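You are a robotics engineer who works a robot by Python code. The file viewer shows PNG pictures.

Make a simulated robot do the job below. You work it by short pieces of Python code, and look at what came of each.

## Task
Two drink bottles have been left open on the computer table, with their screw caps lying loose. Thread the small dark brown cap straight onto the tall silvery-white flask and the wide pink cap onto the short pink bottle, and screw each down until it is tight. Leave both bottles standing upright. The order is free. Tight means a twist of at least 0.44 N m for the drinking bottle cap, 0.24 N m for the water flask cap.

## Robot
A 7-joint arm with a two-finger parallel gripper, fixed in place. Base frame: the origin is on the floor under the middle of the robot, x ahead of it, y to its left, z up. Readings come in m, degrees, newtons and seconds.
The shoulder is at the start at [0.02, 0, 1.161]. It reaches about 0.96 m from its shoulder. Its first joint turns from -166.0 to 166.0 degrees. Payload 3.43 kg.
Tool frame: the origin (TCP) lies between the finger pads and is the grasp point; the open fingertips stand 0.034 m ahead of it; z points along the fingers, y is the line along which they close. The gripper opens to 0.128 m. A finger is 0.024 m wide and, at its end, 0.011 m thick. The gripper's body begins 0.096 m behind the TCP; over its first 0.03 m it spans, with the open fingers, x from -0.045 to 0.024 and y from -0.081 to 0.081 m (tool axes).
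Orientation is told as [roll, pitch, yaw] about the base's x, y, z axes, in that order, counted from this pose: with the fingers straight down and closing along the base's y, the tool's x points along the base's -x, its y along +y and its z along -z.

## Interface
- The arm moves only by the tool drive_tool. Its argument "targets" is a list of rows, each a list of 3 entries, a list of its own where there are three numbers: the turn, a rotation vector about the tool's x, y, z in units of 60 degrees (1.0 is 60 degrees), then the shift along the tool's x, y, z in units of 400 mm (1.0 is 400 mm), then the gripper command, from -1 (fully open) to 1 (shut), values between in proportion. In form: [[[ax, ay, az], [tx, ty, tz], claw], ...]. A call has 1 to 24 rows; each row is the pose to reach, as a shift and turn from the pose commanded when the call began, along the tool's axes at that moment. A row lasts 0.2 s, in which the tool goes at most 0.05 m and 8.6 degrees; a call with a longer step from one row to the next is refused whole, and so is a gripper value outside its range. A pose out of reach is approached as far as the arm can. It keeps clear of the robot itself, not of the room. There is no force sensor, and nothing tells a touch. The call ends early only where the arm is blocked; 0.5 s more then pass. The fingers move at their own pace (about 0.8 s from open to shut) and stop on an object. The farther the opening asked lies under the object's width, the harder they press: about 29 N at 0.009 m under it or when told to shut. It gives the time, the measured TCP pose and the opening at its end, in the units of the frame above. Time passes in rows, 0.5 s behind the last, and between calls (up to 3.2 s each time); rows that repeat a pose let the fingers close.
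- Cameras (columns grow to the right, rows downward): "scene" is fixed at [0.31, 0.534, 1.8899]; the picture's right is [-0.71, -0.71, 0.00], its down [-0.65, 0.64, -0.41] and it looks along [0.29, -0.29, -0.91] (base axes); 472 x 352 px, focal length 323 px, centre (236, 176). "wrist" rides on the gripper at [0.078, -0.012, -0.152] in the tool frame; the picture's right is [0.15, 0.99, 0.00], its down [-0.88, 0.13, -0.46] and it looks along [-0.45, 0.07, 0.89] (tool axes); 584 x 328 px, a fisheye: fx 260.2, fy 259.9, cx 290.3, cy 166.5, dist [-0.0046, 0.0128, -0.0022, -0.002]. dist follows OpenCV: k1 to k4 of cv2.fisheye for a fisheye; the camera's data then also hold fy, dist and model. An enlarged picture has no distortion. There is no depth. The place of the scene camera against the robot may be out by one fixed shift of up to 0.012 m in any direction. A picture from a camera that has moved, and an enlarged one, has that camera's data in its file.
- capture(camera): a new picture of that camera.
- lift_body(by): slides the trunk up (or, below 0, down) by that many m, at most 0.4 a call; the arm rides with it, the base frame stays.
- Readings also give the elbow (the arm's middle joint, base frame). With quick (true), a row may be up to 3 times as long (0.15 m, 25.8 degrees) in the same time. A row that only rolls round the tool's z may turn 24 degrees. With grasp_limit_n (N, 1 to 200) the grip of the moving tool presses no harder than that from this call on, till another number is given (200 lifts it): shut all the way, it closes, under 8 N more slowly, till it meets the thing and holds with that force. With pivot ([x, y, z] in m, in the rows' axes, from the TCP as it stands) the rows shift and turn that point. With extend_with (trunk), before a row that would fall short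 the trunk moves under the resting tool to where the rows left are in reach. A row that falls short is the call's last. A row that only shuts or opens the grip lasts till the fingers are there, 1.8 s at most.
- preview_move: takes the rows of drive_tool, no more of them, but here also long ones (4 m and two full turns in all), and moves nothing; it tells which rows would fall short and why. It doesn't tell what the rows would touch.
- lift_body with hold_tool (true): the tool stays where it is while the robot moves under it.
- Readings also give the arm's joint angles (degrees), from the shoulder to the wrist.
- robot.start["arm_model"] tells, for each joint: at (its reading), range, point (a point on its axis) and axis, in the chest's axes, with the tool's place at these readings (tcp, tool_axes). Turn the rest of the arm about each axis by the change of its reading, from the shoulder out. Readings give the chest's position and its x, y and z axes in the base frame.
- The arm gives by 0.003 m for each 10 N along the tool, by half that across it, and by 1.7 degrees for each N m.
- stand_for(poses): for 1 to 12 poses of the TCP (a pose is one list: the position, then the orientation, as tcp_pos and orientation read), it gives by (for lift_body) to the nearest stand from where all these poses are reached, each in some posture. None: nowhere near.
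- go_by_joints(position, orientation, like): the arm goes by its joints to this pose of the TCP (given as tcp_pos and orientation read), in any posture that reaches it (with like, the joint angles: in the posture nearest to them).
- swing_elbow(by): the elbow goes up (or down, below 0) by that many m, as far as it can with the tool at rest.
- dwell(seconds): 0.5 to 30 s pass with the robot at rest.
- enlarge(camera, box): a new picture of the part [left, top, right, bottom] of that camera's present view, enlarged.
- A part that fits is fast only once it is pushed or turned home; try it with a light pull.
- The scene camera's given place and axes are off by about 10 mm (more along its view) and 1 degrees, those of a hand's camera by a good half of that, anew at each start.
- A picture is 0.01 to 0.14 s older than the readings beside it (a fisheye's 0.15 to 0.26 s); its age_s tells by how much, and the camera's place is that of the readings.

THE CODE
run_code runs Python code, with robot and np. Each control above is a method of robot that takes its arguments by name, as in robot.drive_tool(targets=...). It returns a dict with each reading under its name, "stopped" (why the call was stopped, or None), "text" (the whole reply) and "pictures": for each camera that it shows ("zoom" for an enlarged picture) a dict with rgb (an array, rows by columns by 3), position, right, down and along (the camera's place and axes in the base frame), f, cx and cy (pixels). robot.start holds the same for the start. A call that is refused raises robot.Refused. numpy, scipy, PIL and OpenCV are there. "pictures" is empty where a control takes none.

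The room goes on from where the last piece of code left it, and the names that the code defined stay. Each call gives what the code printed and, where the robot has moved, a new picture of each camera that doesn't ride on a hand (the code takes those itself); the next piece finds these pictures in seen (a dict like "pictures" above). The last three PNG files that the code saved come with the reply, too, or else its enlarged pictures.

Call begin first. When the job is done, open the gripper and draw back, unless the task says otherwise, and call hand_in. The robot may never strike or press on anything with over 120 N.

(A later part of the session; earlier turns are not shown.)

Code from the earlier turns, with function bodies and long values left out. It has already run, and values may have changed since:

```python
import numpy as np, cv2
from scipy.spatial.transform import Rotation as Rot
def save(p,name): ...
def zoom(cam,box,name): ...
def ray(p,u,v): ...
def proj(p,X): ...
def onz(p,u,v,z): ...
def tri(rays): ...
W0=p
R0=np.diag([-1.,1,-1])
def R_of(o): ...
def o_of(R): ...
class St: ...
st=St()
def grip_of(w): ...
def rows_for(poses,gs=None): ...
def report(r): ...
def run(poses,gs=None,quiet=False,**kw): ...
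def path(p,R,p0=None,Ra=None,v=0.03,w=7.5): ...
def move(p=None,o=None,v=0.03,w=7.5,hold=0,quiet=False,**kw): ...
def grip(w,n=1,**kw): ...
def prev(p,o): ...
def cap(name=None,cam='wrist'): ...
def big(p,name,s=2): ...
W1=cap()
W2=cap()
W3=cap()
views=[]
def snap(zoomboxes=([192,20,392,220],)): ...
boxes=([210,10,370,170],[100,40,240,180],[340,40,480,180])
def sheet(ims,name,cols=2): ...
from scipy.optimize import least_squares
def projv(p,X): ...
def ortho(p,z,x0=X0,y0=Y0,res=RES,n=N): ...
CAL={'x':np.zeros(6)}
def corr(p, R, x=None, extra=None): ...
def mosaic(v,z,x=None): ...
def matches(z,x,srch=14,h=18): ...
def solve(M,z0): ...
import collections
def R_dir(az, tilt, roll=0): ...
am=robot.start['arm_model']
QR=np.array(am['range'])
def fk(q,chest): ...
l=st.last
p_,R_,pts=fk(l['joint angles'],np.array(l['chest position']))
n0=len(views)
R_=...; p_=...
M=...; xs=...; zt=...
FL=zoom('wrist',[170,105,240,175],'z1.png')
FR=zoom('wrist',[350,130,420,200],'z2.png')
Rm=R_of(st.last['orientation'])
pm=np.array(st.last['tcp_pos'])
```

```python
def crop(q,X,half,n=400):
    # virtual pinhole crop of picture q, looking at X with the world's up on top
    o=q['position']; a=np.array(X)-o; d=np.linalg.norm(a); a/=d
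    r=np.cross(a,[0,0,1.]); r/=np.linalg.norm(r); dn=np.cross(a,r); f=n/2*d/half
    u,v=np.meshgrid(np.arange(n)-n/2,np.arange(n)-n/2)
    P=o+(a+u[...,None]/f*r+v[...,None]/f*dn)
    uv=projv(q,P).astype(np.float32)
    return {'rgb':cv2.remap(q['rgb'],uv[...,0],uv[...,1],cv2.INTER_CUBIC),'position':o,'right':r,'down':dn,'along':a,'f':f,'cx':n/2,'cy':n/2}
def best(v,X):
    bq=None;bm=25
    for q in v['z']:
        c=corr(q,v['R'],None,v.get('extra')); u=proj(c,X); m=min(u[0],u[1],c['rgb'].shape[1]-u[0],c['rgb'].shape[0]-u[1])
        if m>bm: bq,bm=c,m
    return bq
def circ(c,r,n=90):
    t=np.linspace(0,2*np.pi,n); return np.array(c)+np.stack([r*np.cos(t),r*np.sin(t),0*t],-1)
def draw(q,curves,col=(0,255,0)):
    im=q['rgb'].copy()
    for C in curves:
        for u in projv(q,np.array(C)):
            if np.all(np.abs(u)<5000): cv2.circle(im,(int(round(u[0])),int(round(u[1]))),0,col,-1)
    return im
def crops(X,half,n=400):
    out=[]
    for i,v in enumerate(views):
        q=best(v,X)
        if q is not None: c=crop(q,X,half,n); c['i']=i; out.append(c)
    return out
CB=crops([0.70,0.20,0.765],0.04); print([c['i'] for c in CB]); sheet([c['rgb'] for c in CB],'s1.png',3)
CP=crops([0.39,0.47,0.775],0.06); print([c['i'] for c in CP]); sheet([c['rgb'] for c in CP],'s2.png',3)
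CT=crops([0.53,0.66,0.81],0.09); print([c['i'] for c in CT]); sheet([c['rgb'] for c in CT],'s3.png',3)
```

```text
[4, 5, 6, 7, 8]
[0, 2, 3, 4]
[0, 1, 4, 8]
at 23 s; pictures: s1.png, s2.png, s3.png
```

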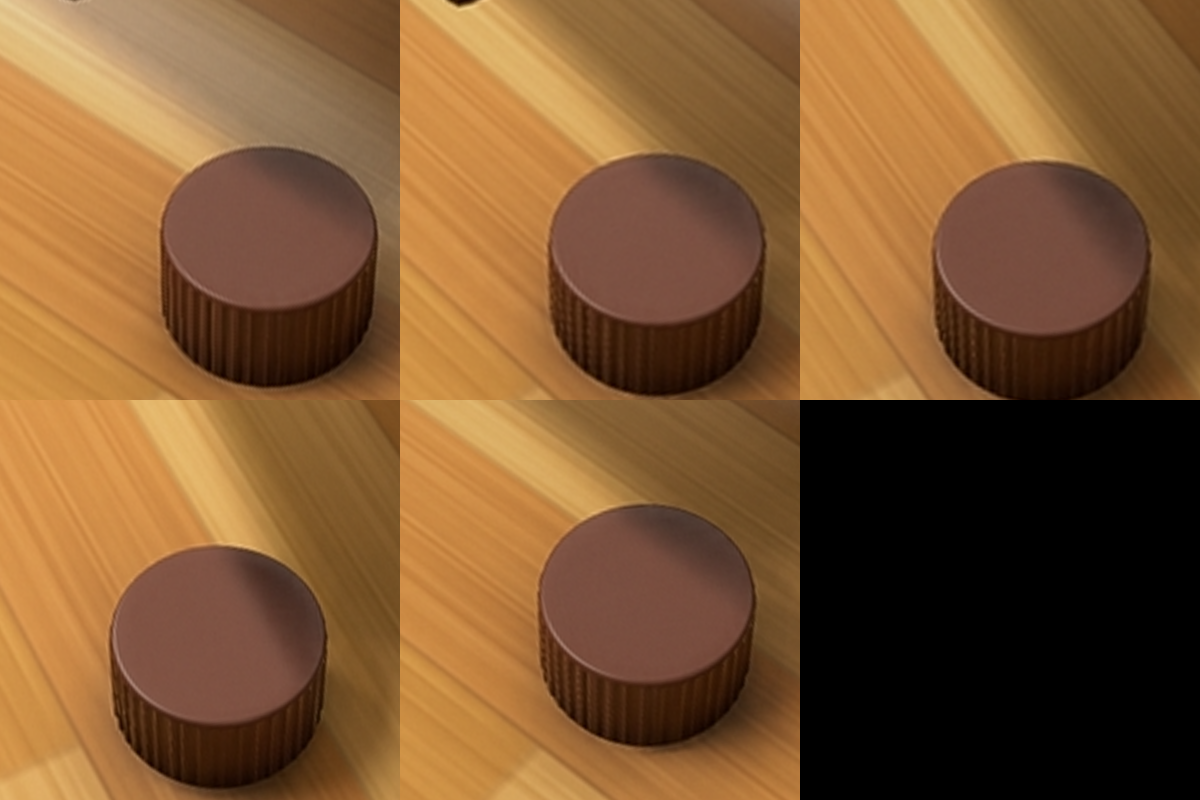

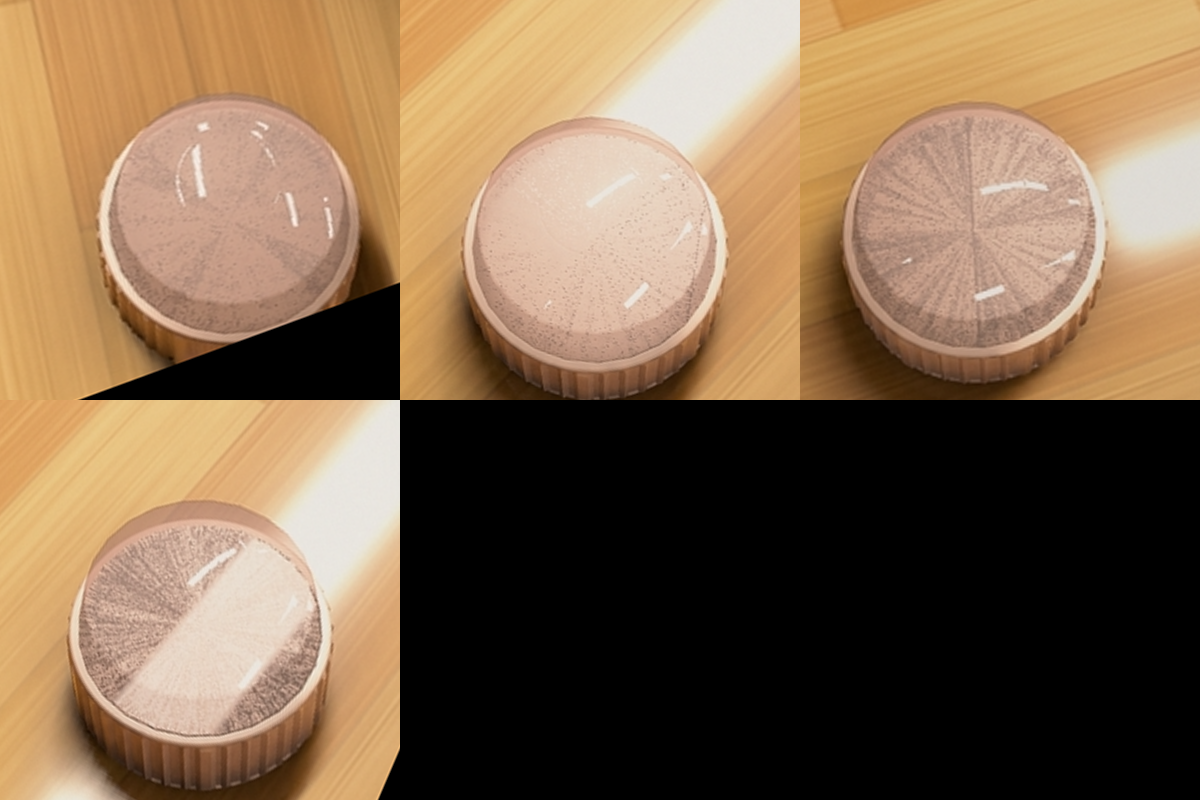

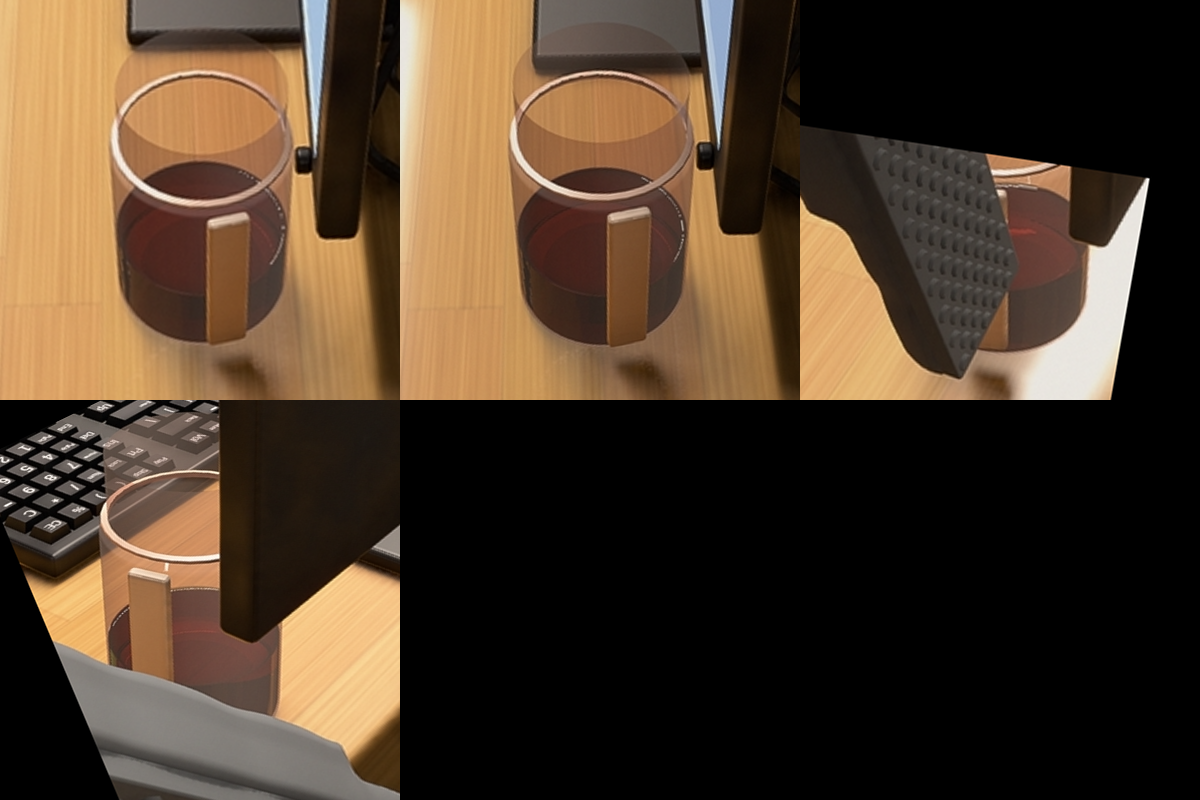

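```python
def T(cs,px,n=400,cols=3):
    rs=[ray(cs[k],u-(k%cols)*n,v-(k//cols)*n) for k,(u,v) in px.items()]
    return tri(rs)
X,e=T(CB,{0:(269,228),1:(657,239),2:(1042,248),3:(219,635),4:(647,594)}); print('brown top',X,e)
BR=X
for k,(w,yb) in enumerate([(216,386),(217,395),(216,None),(217,387),(217,345)]):
    c=CB[k]; d=np.linalg.norm(X-c['position']); print('diam',w/c['f']*d,end=' ')
    if yb:
        h=np.array([c['along'][0],c['along'][1],0]);h/=np.linalg.norm(h)
        zs=np.arange(0.73,0.77,0.0005); vs=[proj(c,np.array([X[0],X[1],z])-h*0.0215)[1] for z in zs]; print('bottom',zs[np.argmin(np.abs(np.array(vs)-yb))])
X,e=T(CP,{0:(227,228),1:(594,246),2:(973,233),3:(201,630)}); print('pink disc',X,e); PK=X
for k,w in enumerate([265,268,268,266]):
    c=CP[k]; print('diam',w/c['f']*np.linalg.norm(X-c['position']))
X,e=T(CT,{0:(201,137),1:(601,136),3:(191,516)}); print('ring',X,e); BT=X
print('diam',182/CT[0]['f']*np.linalg.norm(X-CT[0]['position']))
print('strap top',T(CT,{0:(229,219),1:(630,214),3:(149,574)}))
print('mon2 corner',T(CT,{0:(337,238),1:(739,233),2:(1088,245),3:(240,636)}))
h=CT[1]['along']*[1,1,0];h/=np.linalg.norm(h)
for z in np.arange(0.85,0.9,0.005): print(z.round(3),proj(CT[1],np.array([X[0],X[1],z])+h*0.038).round(),proj(CT[1],np.array([X[0],X[1],z])-h*0.038).round())
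cW=[corr(W1,R_of([0,-30,30])),corr(W2,R_of([0,-25,45])),corr(W3,R_of([0,-25,45]))]
print('m1 top',tri([ray(cW[0],277.5,201),ray(cW[1],133,181),ray(cW[2],27,152)]))
print('m1 bot',tri([ray(cW[0],293,65.5),ray(cW[1],205,56.5),ray(cW[2],125,41)]))
print('flask',tri([ray(cW[1],104,99.5),ray(cW[2],29.5,86),ray(cW[0],210,120)]))
```

```text
brown top [0.68926585 0.18961833 0.77095312] [0.003, 0.0027, 0.0025, 0.0027, 0.0067]
diam 0.042343295358634986 bottom 0.7444999999999984
diam 0.042446977208430596 bottom 0.7439999999999984
diam 0.042151733709012186 diam 0.042224974268297695 bottom 0.7514999999999976
diam 0.04232267426082566 bottom 0.7624999999999964
pink disc [0.38759186 0.45745032 0.77531791] [0.0013, 0.0022, 0.0005, 0.002]
diam 0.0790898914512089
diam 0.07950043277249207
diam 0.07976288771856044
diam 0.07864450417402362
ring [0.52630503 0.65620018 0.85664871] [0.0016, 0.0008, 0.0009]
diam 0.07762989888838177
strap top (array([0.50479798, 0.6203275 , 0.85193604]), [0.001, 0.0003, 0.0008])
mon2 corner (array([0.53652216, 0.58775653, 0.83923276]), [0.0002, 0.0007, 0.0016, 0.0014])
0.85 [201.  85.] [201. 212.]
0.855 [201.  76.] [201. 204.]
0.86 [201.  68.] [201. 196.]
0.865 [201.  59.] [201. 187.]
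0.87 [201.  50.] [201. 178.]
0.875 [201.  41.] [201. 169.]
0.88 [201.  32.] [201. 160.]
0.885 [201.  23.] [201. 151.]
0.89 [201.  14.] [201. 142.]
0.895 [201.   4.] [201. 132.]
0.9 [201.  -5.] [201. 123.]
m1 top (array([0.6870126 , 0.21871311, 1.23087509]), [0.0046, 0.0043, 0.003])
m1 bot (array([0.69646955, 0.22274078, 0.83653787]), [0.0034, 0.0018, 0.002])
flask (array([0.79401611, 0.09133522, 1.05851851]), [0.0011, 0.0022, 0.0031])
at 23 s; pictures: none, as the robot has not moved
```

```python
print(collections.Counter([m[0] for m in M]+[m[1] for m in M]))
def camdir(c,u,v):
    vw=views[c['i']]; cc=corr(vw['p'],vw['R'],None,vw.get('extra')); _,d=ray(c,u,v)
    return c['i'],np.array([cc['right'],cc['down'],cc['along']])@d
def tie(cs,px,n=400,cols=3): return [camdir(cs[k],u-(k%cols)*n,v-(k//cols)*n) for k,(u,v) in px.items()]
TIES=[tie(CB,{0:(269,228),1:(657,239),2:(1042,248),3:(219,635),4:(647,594)}),tie(CP,{0:(227,228),1:(594,246),2:(973,233),3:(201,630)}),tie(CT,{0:(229,219),1:(630,214),3:(149,574)}),tie(CT,{0:(337,238),1:(739,233),2:(1088,245),3:(240,636)})]
CAM_T=np.mean([v['R'].T@(v['p']['position']-v['tcp']) for v in views]+[R0@(W0['position']-np.array(robot.start['tcp_pos']))],0)
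CAM_R=Rot.from_matrix([v['R'].T@np.array([v['p']['right'],v['p']['down'],v['p']['along']]).T for v in views]).mean().as_matrix()
print(CAM_T,CAM_R.T)
for v in views:
    print(((v['R'].T@(v['p']['position']-v['tcp'])-CAM_T)*1000).round(1), ((v['cmdR'].T@(v['p']['position']-v['cmdp'])-CAM_T)*1000).round(1),Rot.from_matrix(v['R'].T@np.array([v['p']['right'],v['p']['down'],v['p']['along']]).T@CAM_R.T).as_rotvec(degrees=True).round(2),Rot.from_matrix(v['cmdR'].T@np.array([v['p']['right'],v['p']['down'],v['p']['along']]).T@CAM_R.T).as_rotvec(degrees=True).round(2))
FING=[(FL,-1,1,(378,180)),(FL,-1,-1,(378,381)),(FR,1,1,(155,152)),(FR,1,-1,(97,328))]
def solve2(M,z0,fing=True):
    A=np.array([m[0] for m in M]);B=np.array([m[1] for m in M]);DA=np.array([m[2] for m in M]);DB=np.array([m[3] for m in M]); nv=len(views)
    def res(x):
        cs=[corr(v['p'],v['R'],x[:6],x[10+6*i:16+6*i]) for i,v in enumerate(views)]
        Rs=np.array([np.array([c['right'],c['down'],c['along']]).T for c in cs]); Ps=np.array([c['position'] for c in cs])
        def hit(I,D):
            d=np.einsum('nij,nj->ni',Rs[I],D); return (Ps[I]+d*((x[6]-Ps[I][:,2])/d[:,2])[:,None])[:,:2]
        e=(hit(A,DA)-hit(B,DB)).ravel()/0.0006
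        e=np.sign(e)*np.sqrt(np.log1p(e**2))*0.5
        te=[]
        for t in TIES:
            rs=[(Ps[i],Rs[i]@d/np.linalg.norm(d)) for i,d in t]; X,_=tri(rs)
            for o,d in rs: te+=list(np.cross(X-o,d)/0.0007)
        fe=[]
        if fing:
            Rc=Rot.from_rotvec(x[:3]).as_matrix()@CAM_R; tc=CAM_T+x[3:6]
            for q,sy,sx,(u,v) in FING:
                d=Rc.T@(np.array([sx*(0.012+x[7]),sy*(0.0645+x[8]),0.034+x[9]])-tc)
                fe+=[(q['cx']+q['f']*d[0]/d[2]-u)/3,(q['cy']+q['f']*d[1]/d[2]-v)/3]
        pr=np.concatenate([x[:3]/0.01,x[3:6]/0.006,x[7:10]/0.0008,(x[10:].reshape(-1,6)/np.array([.002]*3+[.0007]*3)).ravel()])
        return np.concatenate([e,te,fe,pr])
    s=least_squares(res,np.concatenate([CAL['x'],[z0,0,0,0],np.zeros(6*nv)]),x_scale=0.001)
    cov=np.linalg.inv(s.jac.T@s.jac)
    print('n',len(M),'rot deg',np.degrees(s.x[:3]).round(2),'t mm',(s.x[3:6]*1000).round(1),'z',s.x[6].round(4),'fing',(s.x[7:10]*1000).round(1),'sd',np.sqrt(np.diag(cov))[:7].round(4),'cost',s.cost)
    return s.x
M=matches(zt,CAL['x'],14)
print(collections.Counter([m[0] for m in M]+[m[1] for m in M]))
xa=solve2(M,zt,False); print(np.round(xa[10:].reshape(-1,6)*1000,1))
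xb=solve2(M,zt,True); print(np.round(xb[10:].reshape(-1,6)*1000,1))
```

```text
Counter({4: 126, 1: 117, 5: 106, 0: 98, 6: 88, 2: 81, 3: 71, 7: 53, 8: 2})
[ 0.07795785 -0.01170402 -0.15343003] [[ 1.45705230e-01  9.89327926e-01  4.90658996e-04]
 [-8.80708639e-01  1.29934009e-01 -4.55488140e-01]
 [-4.50690891e-01  6.59348765e-02  8.90241716e-01]]
[0.  0.3 0.1] [-0.1 -0.5 -1.3] [ 0.12 -0.07  0.07] [0.02 0.03 0.07]
[ 1.2  0.5 -0.9] [-0.   2.1 -0.6] [ 0.09 -0.06  0.01] [-0.01  0.04  0.01]
[-0.8 -0.7  0.2] [ 0.1 -0.  -1.9] [-0.07 -0.06  0.05] [-0.02 -0.36 -0.14]
[-0.5  0.6 -0.9] [-1.  -0.4 -1.4] [-0.01  0.02  0.12] [-0.21 -0.08 -0.08]
[0.3 0.5 1.1] [0.7 1.8 0.5] [ 0.09  0.06 -0.06] [ 0.03 -0.04  0.03]
[-0.5  0.1 -0. ] [-0.5  1.3 -3. ] [ 0.03 -0.09 -0.11] [ 0.07 -0.09 -0.02]
[ 0.2 -0.6 -0.3] [ 2.  -0.6 -0.2] [-0.08  0.24 -0.03] [-0.21  0.04  0.16]
[-0.3  0.7  1. ] [-0.4  1.  -0.5] [-0.11 -0.11 -0.07] [ 0.09 -0.24  0.12]
[-0.1 -0.7 -1.1] [-1.3  1.5 -0.5] [-0.06  0.06  0.01] [ 0.2   0.21 -0.02]
Counter({4: 124, 1: 120, 5: 106, 0: 102, 2: 97, 6: 97, 7: 78, 8: 59, 3: 35})
n 409 rot deg [ 0.19 -0.28 -0.17] t mm [  5.4   0.1 -13.2] z 0.7539 fing [ 0. -0.  0.] sd [0.0013 0.0016 0.0023 0.0008 0.0007 0.0016 0.002 ] cost 136.80954075361245
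[[-4.2 -2.1  1.   0.3 -0.5 -0.4]
 [-3.6 -1.4  0.6 -0.8 -0.6  0.7]
 [ 5.1  2.1 -8.1 -0.4  0.9  0.5]
 [-0.5  0.7 -2.5  0.1  0.  -0.4]
 [-3.1 -4.2  9.7  0.5 -0.1 -0.3]
 [ 2.   0.   3.6 -0.4  0.6  0.2]
 [-2.1 -1.1  8.1  0.3  0.1 -0. ]
 [-0.7 -2.1 -7.9  0.5 -0.7  0.3]
 [ 3.4  5.5 -7.3 -0.2  0.4 -0.6]]
n 409 rot deg [ 0.15 -0.31 -0.14] t mm [  5.5  -0.7 -10.9] z 0.752 fing [-0.1  1.2 -0.6] sd [0.0012 0.0015 0.0017 0.0007 0.0004 0.0011 0.0016] cost 141.49257001611392
[[-4.5 -2.3  1.   0.3 -0.6 -0.3]
 [-3.8 -1.7  0.6 -0.8 -0.6  0.8]
 [ 5.   1.5 -8.1 -0.3  0.8  0.6]
 [-0.3 -0.1 -2.8  0.3  0.  -0.3]
 [-3.  -4.5  9.8  0.5 -0.  -0.3]
 [ 2.6  0.1  4.  -0.3  0.8  0.2]
 [-1.4 -1.   8.4  0.4  0.4 -0.1]
 [-1.1 -1.4 -7.8  0.3 -0.8  0.2]
 [ 1.9  6.1 -7.6 -0.4 -0.1 -0.8]]
at 23 s; pictures: none, as the robot has not moved
```

```python
a=views[-1]['z'][0]
b=robot.enlarge(camera='wrist',box=list(boxes[0]))['pictures']['zoom']
r=robot.dwell(seconds=1.5); report(r)
c=robot.enlarge(camera='wrist',box=list(boxes[0]))['pictures']['zoom']
g=lambda q:cv2.cvtColor(q['rgb'],cv2.COLOR_RGB2GRAY).astype(np.float32)[:380,100:]
win=cv2.createHanningWindow(g(a).shape[::-1],cv2.CV_32F)
print(cv2.phaseCorrelate(g(a),g(b),win),cv2.phaseCorrelate(g(a),g(c),win),a['f'])
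for q in (a,b,c): print(q['position'],q['along'],q['right'],q['age_s'])
sheet([a['rgb'],c['rgb']],'s1.png')
```

```text
t 24.3 pos [0.5199, 0.2794, 0.9481] ori [-31.2, 41.5, 168.1] open 0.1279 | err mm [-0.1 -0.6 -1.9] deg [ 0.31 -0.    0.3 ] | q [-1.3, 40.4, 31.2, 126.7, -163.5, 34.9, -1.3] stopped None
((0.01916964294358081, 0.017433343128118395), 0.9593977630547208) ((8.34497052637738, 2.5645264001263968), 0.43753037375841286) 801.4
[0.4724 0.2185 1.1037] [ 0.274   0.3536 -0.8944] [ 0.2622 -0.9222 -0.2843] 0.202
[0.4724 0.2185 1.1037] [ 0.274   0.3536 -0.8944] [ 0.2622 -0.9222 -0.2843] 0.202
[0.4723 0.2186 1.1033] [ 0.2729  0.3552 -0.8941] [ 0.2628 -0.9216 -0.2859] 0.206
at 24 s; pictures: scene, s1.png
```

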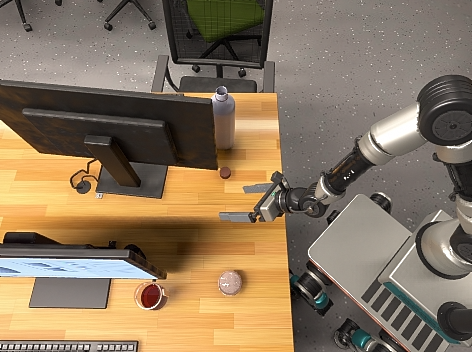

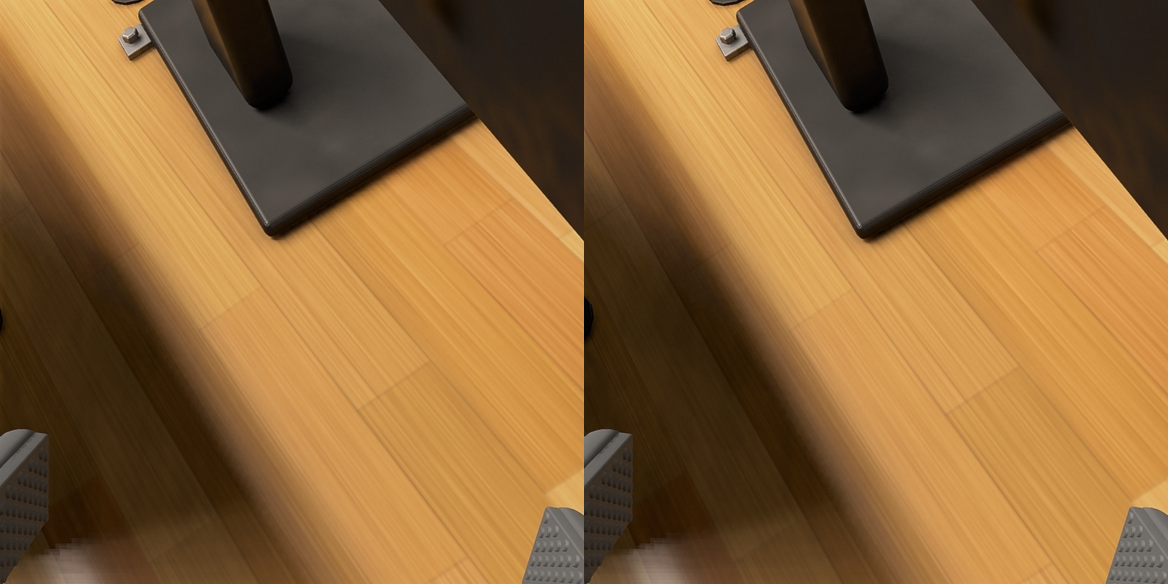

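```python
oldviews=views; views=[]
def rest(s=1.0,quiet=False):
    r=robot.dwell(seconds=s); st.last=r
    if not quiet: report(r)
    return r
def go(p,o=None,**kw):
    r=move(p,o,quiet=True,**kw)
    if r['stopped']: raise RuntimeError('stopped')
    return rest()
boxes=([210,10,370,170],[100,20,240,160],[340,20,480,160])
rest(0.5); snap(boxes)
for p_,o_ in [([0.50,0.22,1.0],R_dir(20,30,-90)),([0.55,0.12,1.05],[0,-20,-10]),([0.58,0.10,1.20],[0,-20,0]),([0.52,0.22,1.05],[0,-20,20]),([0.45,0.35,1.00],[0,0,45]),([0.42,0.40,1.00],[0,0,135]),([0.42,0.42,1.0],[0,-15,70]),([0.38,0.53,1.02],[0,-30,45])]:
    go(p_,o_); snap(boxes)
sheet([v['p']['rgb'] for v in views[1:]],'s1.png')
```

```text
t 24.8 pos [0.5199, 0.2794, 0.9481] ori [-31.2, 41.5, 168.1] open 0.1279 | err mm [-0.1 -0.6 -1.9] deg [ 0.31 -0.    0.3 ] | q [-1.3, 40.4, 31.2, 126.7, -163.5, 34.9, -1.3] stopped None
t 28.4 pos [0.4991, 0.2217, 1.0002] ori [-30.1, 0.2, 110.3] open 0.1279 | err mm [-0.9  1.7  0.2] deg [-0.15 -0.16  0.3 ] | q [1.3, 25.7, 32.2, 122.2, -73.9, 16.3, -16.7] stopped None
t 33.0 pos [0.5495, 0.1191, 1.0521] ori [0.0, -19.9, -9.9] open 0.1279 | err mm [-0.5 -0.9  2.1] deg [0.02 0.1  0.1 ] | q [-0.6, 23.5, 19.9, 106.8, -29.3, 36.4, 49.3] stopped None
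t 35.7 pos [0.5795, 0.1013, 1.2005] ori [0.0, -20.1, -0.1] open 0.1279 | err mm [-0.5  1.3  0.5] deg [-0.  -0.1 -0.1] | q [8.9, 18.2, 26.8, 89.2, -16.2, 55.8, 22.4] stopped None
t 38.7 pos [0.517, 0.2222, 1.048] ori [0.2, -19.8, 20.0] open 0.1279 | err mm [-3.   2.2 -2. ] deg [0.11 0.25 0.07] | q [0.0, 24.4, 30.0, 108.1, -25.9, 32.9, 25.5] stopped None
t 41.5 pos [0.4484, 0.3495, 1.0015] ori [0.0, 0.1, 45.0] open 0.1279 | err mm [-1.6 -0.5  1.5] deg [-0.07  0.07 -0.  ] | q [-15.6, 42.2, 35.3, 88.1, -27.1, 58.5, 13.2] stopped None
t 45.4 pos [0.42, 0.4016, 0.9993] ori [0.0, 0.2, 135.0] open 0.1279 | err mm [ 0.   1.6 -0.7] deg [-0.14 -0.14 -0.  ] | q [-12.2, 51.6, 53.9, 84.7, -44.0, 66.4, -61.2] stopped None
t 48.7 pos [0.4196, 0.4199, 0.9995] ori [0.0, -15.1, 70.1] open 0.1279 | err mm [-0.4 -0.1 -0.5] deg [ 0.09 -0.03  0.1 ] | q [-12.4, 41.5, 43.9, 96.6, -33.2, 40.8, -1.7] stopped None
t 51.1 pos [0.3786, 0.5325, 1.0173] ori [0.0, -29.8, 45.0] open 0.1279 | err mm [-1.4  2.5 -2.7] deg [-0.14  0.14  0.  ] | q [-44.6, 35.6, 18.9, 97.0, -43.4, 25.0, 48.3] stopped None
at 51 s; pictures: scene, s1.png
```

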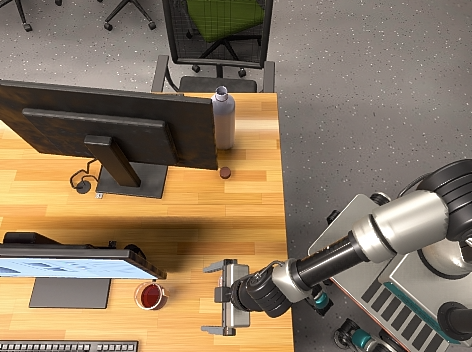

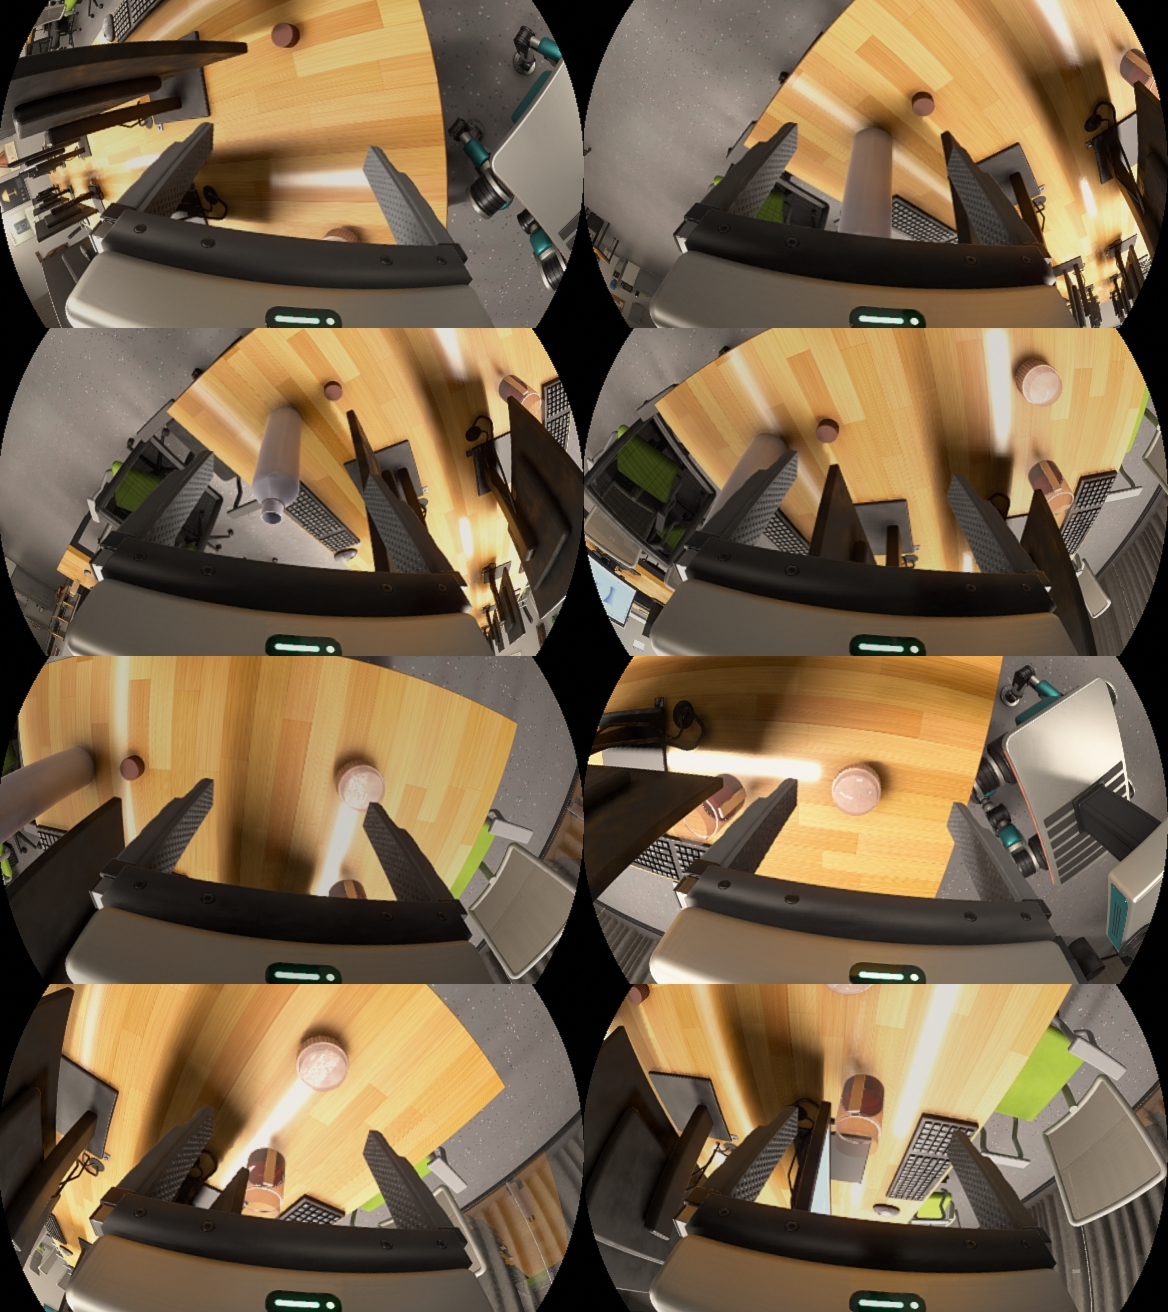

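```python
TIES=[]; CAL['x']=np.zeros(6); zt=0.75
for it in range(3):
    M=matches(zt,CAL['x'],14 if it==0 else 6)
    xa=solve2(M,zt,False); xb=solve2(M,zt,True); CAL['x']=xb[:6]; zt=xb[6]
print(collections.Counter([m[0] for m in M]+[m[1] for m in M]))
print(np.round(xb[10:].reshape(-1,6)*1000,1))
for i,v in enumerate(views): v['extra']=xb[10+6*i:16+6*i]
for v in views:
    print(((v['R'].T@(v['p']['position']-v['tcp'])-CAM_T)*1000).round(1), ((v['cmdR'].T@(v['p']['position']-v['cmdp'])-CAM_T)*1000).round(1))
CB=crops([0.689,0.19,0.765],0.04); print([c['i'] for c in CB]); sheet([c['rgb'] for c in CB],'s1.png',3)
CP=crops([0.388,0.457,0.775],0.06); print([c['i'] for c in CP]); sheet([c['rgb'] for c in CP],'s2.png',3)
CT=crops([0.526,0.656,0.82],0.09); print([c['i'] for c in CT]); sheet([c['rgb'] for c in CT],'s3.png',3)
```

```text
n 325 rot deg [ 0.21 -0.29 -0.06] t mm [ 4.6 -0.4 -9.4] z 0.751 fing [0. 0. 0.] sd [0.0012 0.0017 0.0021 0.0008 0.0006 0.0013 0.0018] cost 10.896195349641998
n 325 rot deg [ 0.2  -0.31 -0.07] t mm [ 4.7 -0.4 -8.6] z 0.7502 fing [-0.2  0.6 -0.3] sd [0.0012 0.0015 0.0017 0.0006 0.0004 0.001  0.0016] cost 12.556118086021261
n 354 rot deg [ 0.21 -0.29 -0.04] t mm [ 4.6 -0.3 -9.5] z 0.7513 fing [-0. -0. -0.] sd [0.0012 0.0016 0.002  0.0008 0.0006 0.0013 0.0018] cost 13.16142582096012
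n 354 rot deg [ 0.21 -0.3  -0.05] t mm [ 4.7 -0.3 -8.7] z 0.7505 fing [-0.2  0.6 -0.3] sd [0.0011 0.0015 0.0016 0.0006 0.0004 0.001  0.0016] cost 14.853828261699054
n 364 rot deg [ 0.21 -0.28 -0.04] t mm [ 4.5 -0.3 -9.4] z 0.7511 fing [ 0. -0.  0.] sd [0.0011 0.0016 0.002  0.0008 0.0005 0.0013 0.0018] cost 11.081643952345953
n 364 rot deg [ 0.21 -0.3  -0.05] t mm [ 4.7 -0.3 -8.6] z 0.7503 fing [-0.2  0.6 -0.3] sd [0.0011 0.0015 0.0016 0.0006 0.0003 0.001  0.0016] cost 12.757819162679665
Counter({2: 127, 4: 127, 3: 96, 1: 91, 7: 85, 5: 72, 8: 52, 0: 50, 6: 28})
[[-0.1  1.   0.9 -0.1  0.2 -0.3]
 [-1.2 -0.2 -0.  -0.  -0.4 -0.2]
 [ 0.7  1.4 -0.8 -0.3  0.4  0. ]
 [ 1.  -0.3 -0.3  0.1  0.2  0. ]
 [ 0.6  0.1 -0.7 -0.  -0.5  0.5]
 [ 0.3 -0.8 -0.3  0.2  0.2 -0.5]
 [ 0.1  0.4  0.  -0.1  0.1  0. ]
 [-0.2 -0.6  0.8  0.3 -0.1  0.3]
 [-0.5 -0.9  0.4 -0.  -0.1  0.1]]
[-0.6 -0.9 -1.2] [-1.7  1.5 -0.3]
[-1.4  0.5  0.6] [-3.4  0.4  0.2]
[0.7 0.1 1. ] [ 0.1 -1.1 -1.2]
[ 0.4 -0.5  1.8] [1.  1.  1.3]
[ 0.7 -1.1  0.3] [2.8 1.4 1.2]
[0.4 0.5 0.3] [ 1.6  1.3 -1.4]
[ 0.5  1.4 -0.8] [-1.2  0.2 -0.4]
[0.2 1.5 0.1] [0.8 1.6 0.6]
[ 0.  -0.6  0.8] [0.2 2.2 3.2]
[0, 1, 2, 3, 4, 5]
[4, 5, 6, 7]
[0, 6, 8]
at 51 s; pictures: s1.png, s2.png, s3.png
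```

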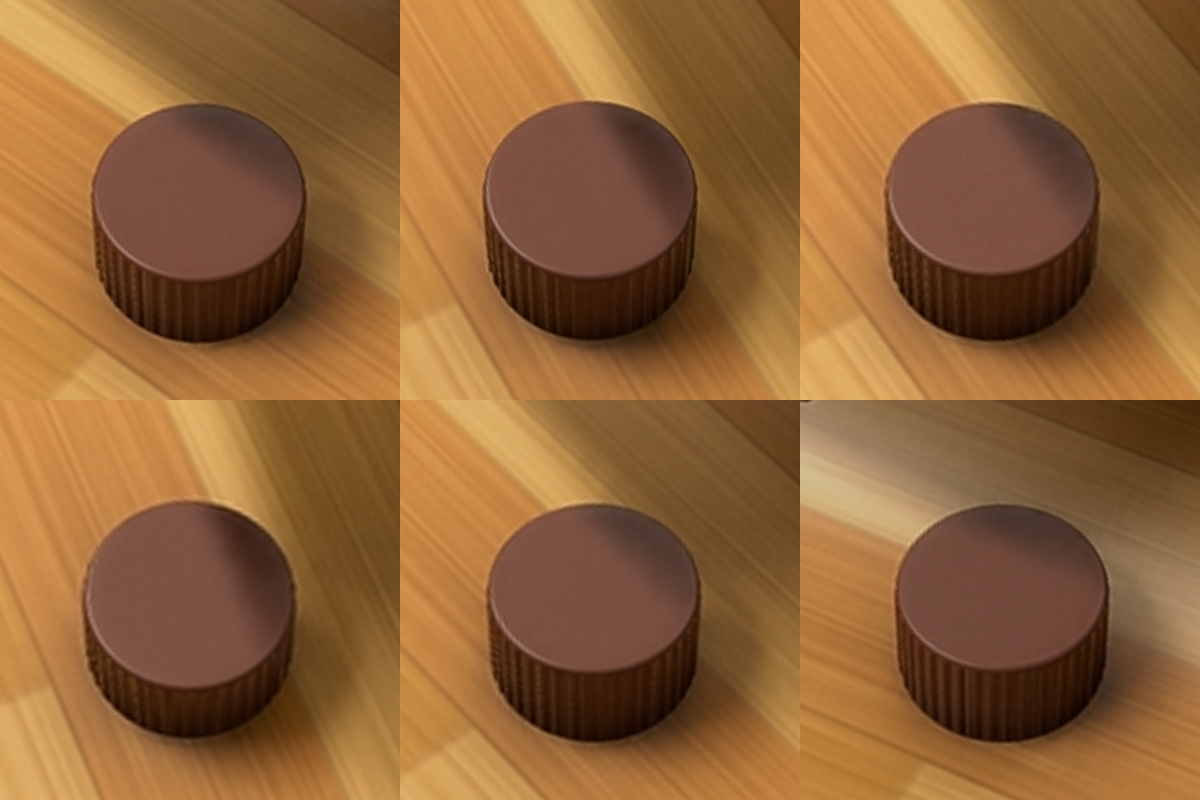

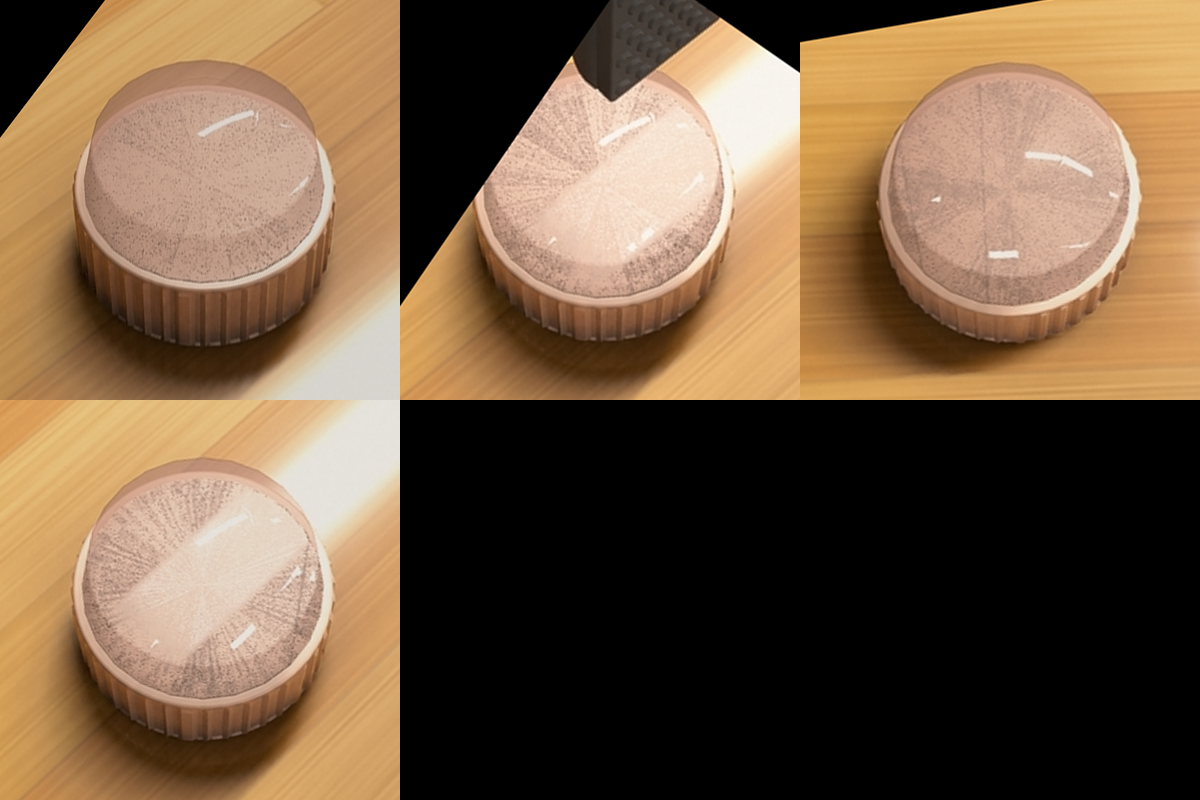

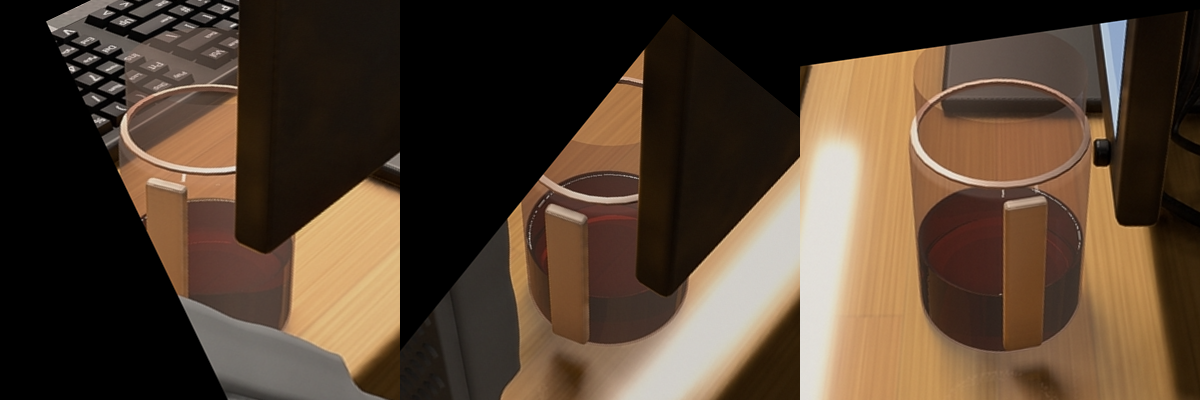

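```python
ZT=0.7503
BR,e=T(CB,{0:(199,191),1:(590,189),2:(992,188),3:(189,595),4:(594,589),5:(1002,587)}); print('brown top',BR,e,215/CB[0]['f']*np.linalg.norm(BR-CB[0]['position']))
PK,e=T(CP,{0:(205,186),1:(604,187),2:(1008,190),3:(204,588)}); print('pink disc',PK,e,262/CP[0]['f']*np.linalg.norm(PK-CP[0]['position']))
print('strap top',T(CT,{0:(166,184),1:(567,213),2:(1025,204)}))
print('mon2 corner',T(CT,{0:(252,247),1:(654,288),2:(1137,225)}))
for z in (0.855,0.86): print('ring',onz(CT[2],200,133,z))
def cv_(i): v=views[i]; return corr(v['p'],v['R'],None,v['extra'])
print('table corner R',onz(cv_(3),167,408-328,ZT),onz(cv_(4),657-584,402-328,ZT))
print('table corner L',onz(cv_(5),517,723-656,ZT),onz(cv_(7),505,1087-984,ZT))
print('m1 bot',tri([ray(cv_(1),246,47),ray(cv_(2),947-584,132),ray(cv_(3),350,410-328),ray(cv_(4),834-584,465-328)]))
print('flask top',tri([ray(cv_(3),272,517-328),ray(cW[1],104,99.5),ray(cW[2],29.5,86)]))
sheet([draw(c,[circ([BR[0],BR[1],z],0.0212) for z in (ZT,BR[2])]) for c in CB[:3]]+[draw(c,[circ([PK[0],PK[1],z],r) for z,r in ((ZT,0.039),(PK[2],0.039),(0.794,0.034))]) for c in (CP[0],CP[2],CP[3])]+[draw(c,[circ([0.5265,0.6555,z],r) for z,r in ((ZT,0.039),(0.859,0.039),(0.888,0.036))]) for c in CT],'s1.png',3)
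```

```text
brown top [0.68512988 0.19078103 0.77433308] [0.0002, 0.0002, 0.0001, 0.0001, 0.0002, 0.0] 0.041955366094677884
pink disc [0.38908957 0.45941577 0.77911695] [0.0004, 0.0001, 0.0006, 0.0003] 0.07830204347185375
strap top (array([0.50791532, 0.62435364, 0.84925996]), [0.0006, 0.0004, 0.0009])
mon2 corner (array([0.53841421, 0.58974882, 0.83936047]), [0.0004, 0.0003, 0.0005])
ring [0.52852534 0.65846354 0.855     ]
ring [0.52377132 0.65382586 0.86      ]
table corner R [ 0.78923599 -0.22986148  0.7503    ] [ 0.79022033 -0.22291689  0.7503    ]
table corner L [0.02377325 0.54317111 0.7503    ] [0.02379402 0.54514344 0.7503    ]
m1 bot (array([0.68509353, 0.2203905 , 0.84668757]), [0.0026, 0.0033, 0.0009, 0.0005])
flask top (array([0.79573659, 0.09122496, 1.05832102]), [0.0015, 0.0004, 0.0014])
at 51 s; pictures: s1.png
```

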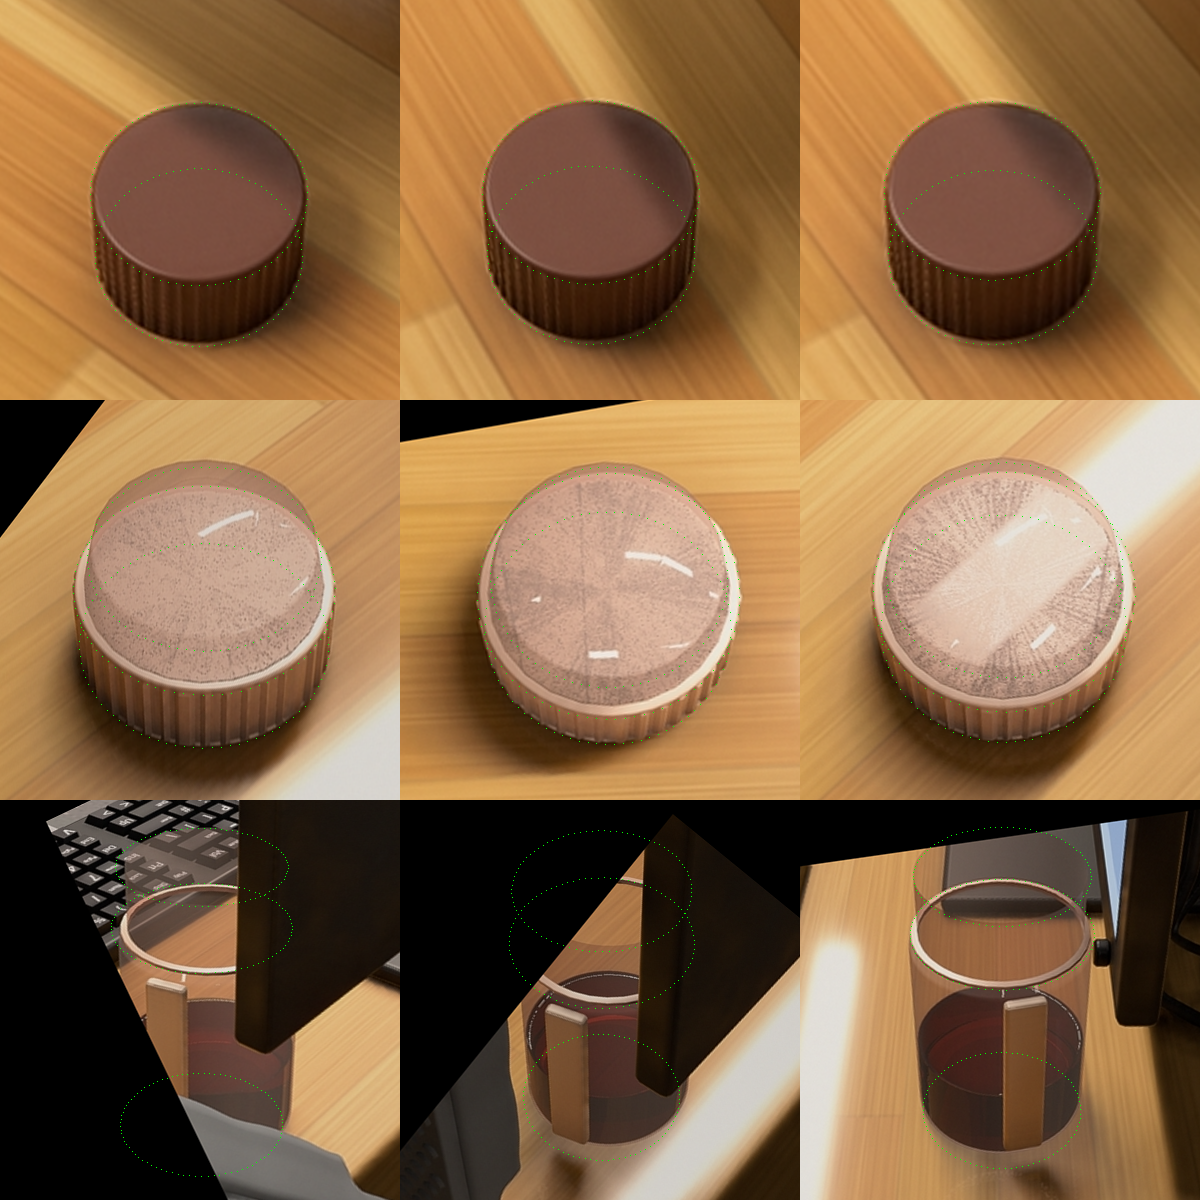

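```python
U=np.array([1,1,0])/np.sqrt(2); V=np.array([-1,1,0])/np.sqrt(2); Z=np.array([0,0,1.])
def uv(u,v,z): return u*U+v*V+z*Z
def touv(p): return np.array([p@U,p@V,p[2]]).round(4)
def ik(p,R,q0,cz=1.162,wq=0.002):
    ch=np.array([0,0,cz])
    def res(q):
        a,B,_=fk(q,ch); return np.concatenate([(a-p)*100,Rot.from_matrix(B@R.T).as_rotvec()*30,(q-q0)*wq*0.1])
    s=least_squares(res,np.clip(q0,QR[:,0]+3.01,QR[:,1]-3.01),bounds=(QR[:,0]+3,QR[:,1]-3),max_nfev=60)
    return s.x,np.linalg.norm(s.fun[:6])
def iks(p,R,cz=1.162,n=14):
    rng=np.random.default_rng(0)
    for k in range(n):
        q0=np.array([rng.uniform(-70,20),rng.uniform(10,60),rng.uniform(-60,60),90,rng.uniform(-160,160),rng.uniform(-60,60),rng.uniform(-160,160)])
        q,e=ik(np.array(p),R,q0,cz)
        if e<0.05: print(q.round(),'elbow',fk(q,np.array([0,0,cz]))[2][3].round(2))
print(st.last['joint angles'],st.last['chest position'])
PB=np.array([0.528,0.658,0.79]); print(touv(PB))
print('grasp'); iks(PB,R_dir(45,68,180))
print('place'); iks(uv(0.60,-0.12,0.79),R_dir(45,68,180))
print('place2'); iks(uv(0.60,0.19,0.79),R_dir(45,68,180))
```

```text
[-44.6, 35.6, 18.9, 97.0, -43.4, 25.0, 48.3] [0.0004, -0.0002, 1.1603]
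[0.8386 0.0919 0.79  ]
grasp
[ -66.   90.  -23.   55. -159.   28.   11.] elbow [0.18 0.32 1.13]
[ -67.   90.  -23.   55.   21.  -28. -169.] elbow [0.18 0.32 1.13]
[ -58.   88.   -6.   55. -161.   31.   -6.] elbow [0.21 0.3  1.14]
[ -69.   91.  -28.   55. -159.   27.   16.] elbow [0.17 0.33 1.12]
[ -58.   88.   -6.   55. -161.   31.   -6.] elbow [0.21 0.3  1.14]
[ -58.   88.   -6.   55. -161.   31.   -6.] elbow [0.21 0.3  1.14]
[ -67.   90.  -23.   55.   21.  -28. -169.] elbow [0.18 0.32 1.13]
[ -73.   94.  -38.   55. -159.   25.   28.] elbow [0.14 0.34 1.11]
[-50.  88.  10.  55.  16. -33. 159.] elbow [0.25 0.28 1.14]
[-38.  93.  37.  55.   9. -36. 135.] elbow [0.29 0.24 1.11]
place
[ -41.   74.  -12.  111.  -12.  -74. -169.] elbow [0.29 0.23 1.23]
[-14.  74.  14. 111. 159.  67. -16.] elbow [0.36 0.09 1.23]
[-13.  75.  15. 111. 159.  66. -17.] elbow [0.37 0.09 1.22]
[-20.  73.   8. 111. 161.  69. -10.] elbow [0.35 0.12 1.23]
[ -52.   77.  -24.  111.   -7.  -76. -156.] elbow [0.25 0.28 1.21]
[-20.  73.   8. 111. 161.  69. -10.] elbow [0.35 0.12 1.23]
[-13.  74.  15. 111. -21. -67. 164.] elbow [0.36 0.09 1.23]
[ 20.  95.  47. 111. -25. -50. 120.] elbow [ 0.36 -0.1   1.1 ]
place2
[ -77.   73.   -2.  104. -149.   65.    0.] elbow [0.1  0.35 1.23]
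[ -88.   75.  -14.  104.   35.  -58. -169.] elbow [0.04 0.36 1.22]
[ -61.   75.   15.  104. -155.   72.  -15.] elbow [0.18 0.32 1.22]
[ -92.   76.  -18.  104. -144.   56.   15.] elbow [0.02 0.36 1.22]
[ -72.   73.    3.  104. -150.   67.   -4.] elbow [0.13 0.34 1.23]
[-53.  78.  24. 104.  20. -76. 157.] elbow [0.23 0.29 1.21]
[ -68.   74.    7.  104. -152.   69.   -8.] elbow [0.15 0.33 1.23]
[ -88.   75.  -14.  104.   35.  -58. -169.] elbow [0.04 0.36 1.22]
[ -96.   77.  -23.  104. -144.   54.   19.] elbow [-0.    0.36  1.21]
[-62.  75.  13. 104.  26. -71. 167.] elbow [0.18 0.32 1.22]
[-29.  96.  50. 104.   3. -82. 127.] elbow [0.32 0.2  1.1 ]
at 51 s; pictures: none, as the robot has not moved
```

```python
RS=R_dir(45,65,180)
def jcheck(q0,q1,cz):
    for t in np.linspace(0,1,7):
        p,R,pts=fk(np.array(q0)*(1-t)+np.array(q1)*t,np.array([0,0,cz]))
        print('tip',touv(p+R[:,2]*0.034),'cam',touv(p+R@np.array([0.1,0,-0.152])),'wrist',touv(pts[5]),'elb',touv(pts[3]))
P1=uv(0.66,0.11,0.98)
q1,e=ik(P1,RS,np.array([-75,60,-15,100,-150,45,10.])); print(q1.round(),e)
jcheck(st.last['joint angles'],q1,1.161)
print(o_of(RS))
```

```text
[ -70.   44.  -10.  115. -161.   42.   -1.] 0.00043529424078833434
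tip [0.6608 0.1082 0.9873] cam [0.4814 0.108  1.0989] wrist [0.5188 0.1079 1.2345] elb [ 0.2515 -0.0041  1.4339]
tip [0.6563 0.0656 0.9639] cam [0.4808 0.0492 1.0802] wrist [0.508  0.1132 1.2025] elb [0.2576 0.0108 1.4275]
tip [0.6621 0.034  0.9572] cam [0.4973 0.0058 1.0862] wrist [0.4952 0.1165 1.173 ] elb [0.2623 0.0266 1.421 ]
tip [0.6751 0.0211 0.9615] cam [ 0.5246 -0.0099  1.1064] wrist [0.4808 0.1177 1.1463] elb [0.2657 0.0431 1.4146]
tip [0.6894 0.0308 0.969 ] cam [0.5524 0.0066 1.1279] wrist [0.4653 0.117  1.1226] elb [0.2677 0.0603 1.4081]
tip [0.6973 0.0623 0.972 ] cam [0.5689 0.0506 1.1393] wrist [0.4491 0.1144 1.1021] elb [0.2681 0.0779 1.4017]
tip [0.6908 0.11   0.9646] cam [0.5645 0.11   1.1339] wrist [0.4325 0.11   1.0851] elb [0.267  0.0958 1.3953]
[ 1.27222187e-14  6.50000000e+01 -1.35000000e+02]
at 51 s; pictures: none, as the robot has not moved
```

```python
def goj(p,R,like):
    r=robot.go_by_joints(position=[float(a) for a in p],orientation=[float(a) for a in o_of(R)],like=[float(a) for a in like])
    st.p=np.array(p,float); st.R=R; st.last=r; report(r); return r
P1=uv(0.66,0.12,0.98)
q1,e=ik(P1,RS,np.array([-88,50,-32,113,-140,38,5.])); print(q1.round(),e)
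goj(P1,RS,q1); rest()
def toolpose(q):
    R=np.array([q['right'],q['down'],q['along']]).T@CAM_R.T
    R=Rot.from_matrix(R).as_matrix()
    return q['position']-R@CAM_T,R
def look(X,half,n=584,name=None):
    # corrected, upright close-up of the point X from the wrist camera
    w=robot.capture(camera='wrist')['pictures']['wrist']; _,R=toolpose(w)
    c=corr(w,R); u=proj(c,X); h=max(half/np.linalg.norm(np.array(X)-c['position'])*260*1.3,12)
    b=[int(max(0,u[0]-h)),int(max(0,u[1]-h)),int(min(584,u[0]+h)),int(min(328,u[1]+h))]
    z=robot.enlarge(camera='wrist',box=b)['pictures']['zoom']
    q=crop(corr(z,R),X,half,n); q['full']=c; q['raw']=corr(z,R)
    if name: save(q,name)
    return q
A1=look([0.528,0.658,0.82],0.10,name='z1.png'); big(A1['full'],'w1.png')
```

```text
[ -70.   44.   -9.  114. -159.   42.   -2.] 0.00011178746316758163
t 54.4 pos [0.3813, 0.5522, 0.9786] ori [0.1, 64.8, -134.6] open 0.1279 | err mm [-0.5  0.7 -1.4] deg [-0.17  0.11  0.31] | q [-67.4, 43.7, -5.7, 114.3, -158.3, 42.7, -4.8] stopped None
t 55.4 pos [0.3813, 0.5523, 0.9785] ori [-0.1, 64.9, -134.9] open 0.1279 | err mm [-0.5  0.8 -1.5] deg [-0.04  0.1   0.19] | q [-67.4, 43.7, -5.6, 114.3, -158.2, 42.7, -4.8] stopped None
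at 55 s; pictures: scene, z1.png, w1.png
```

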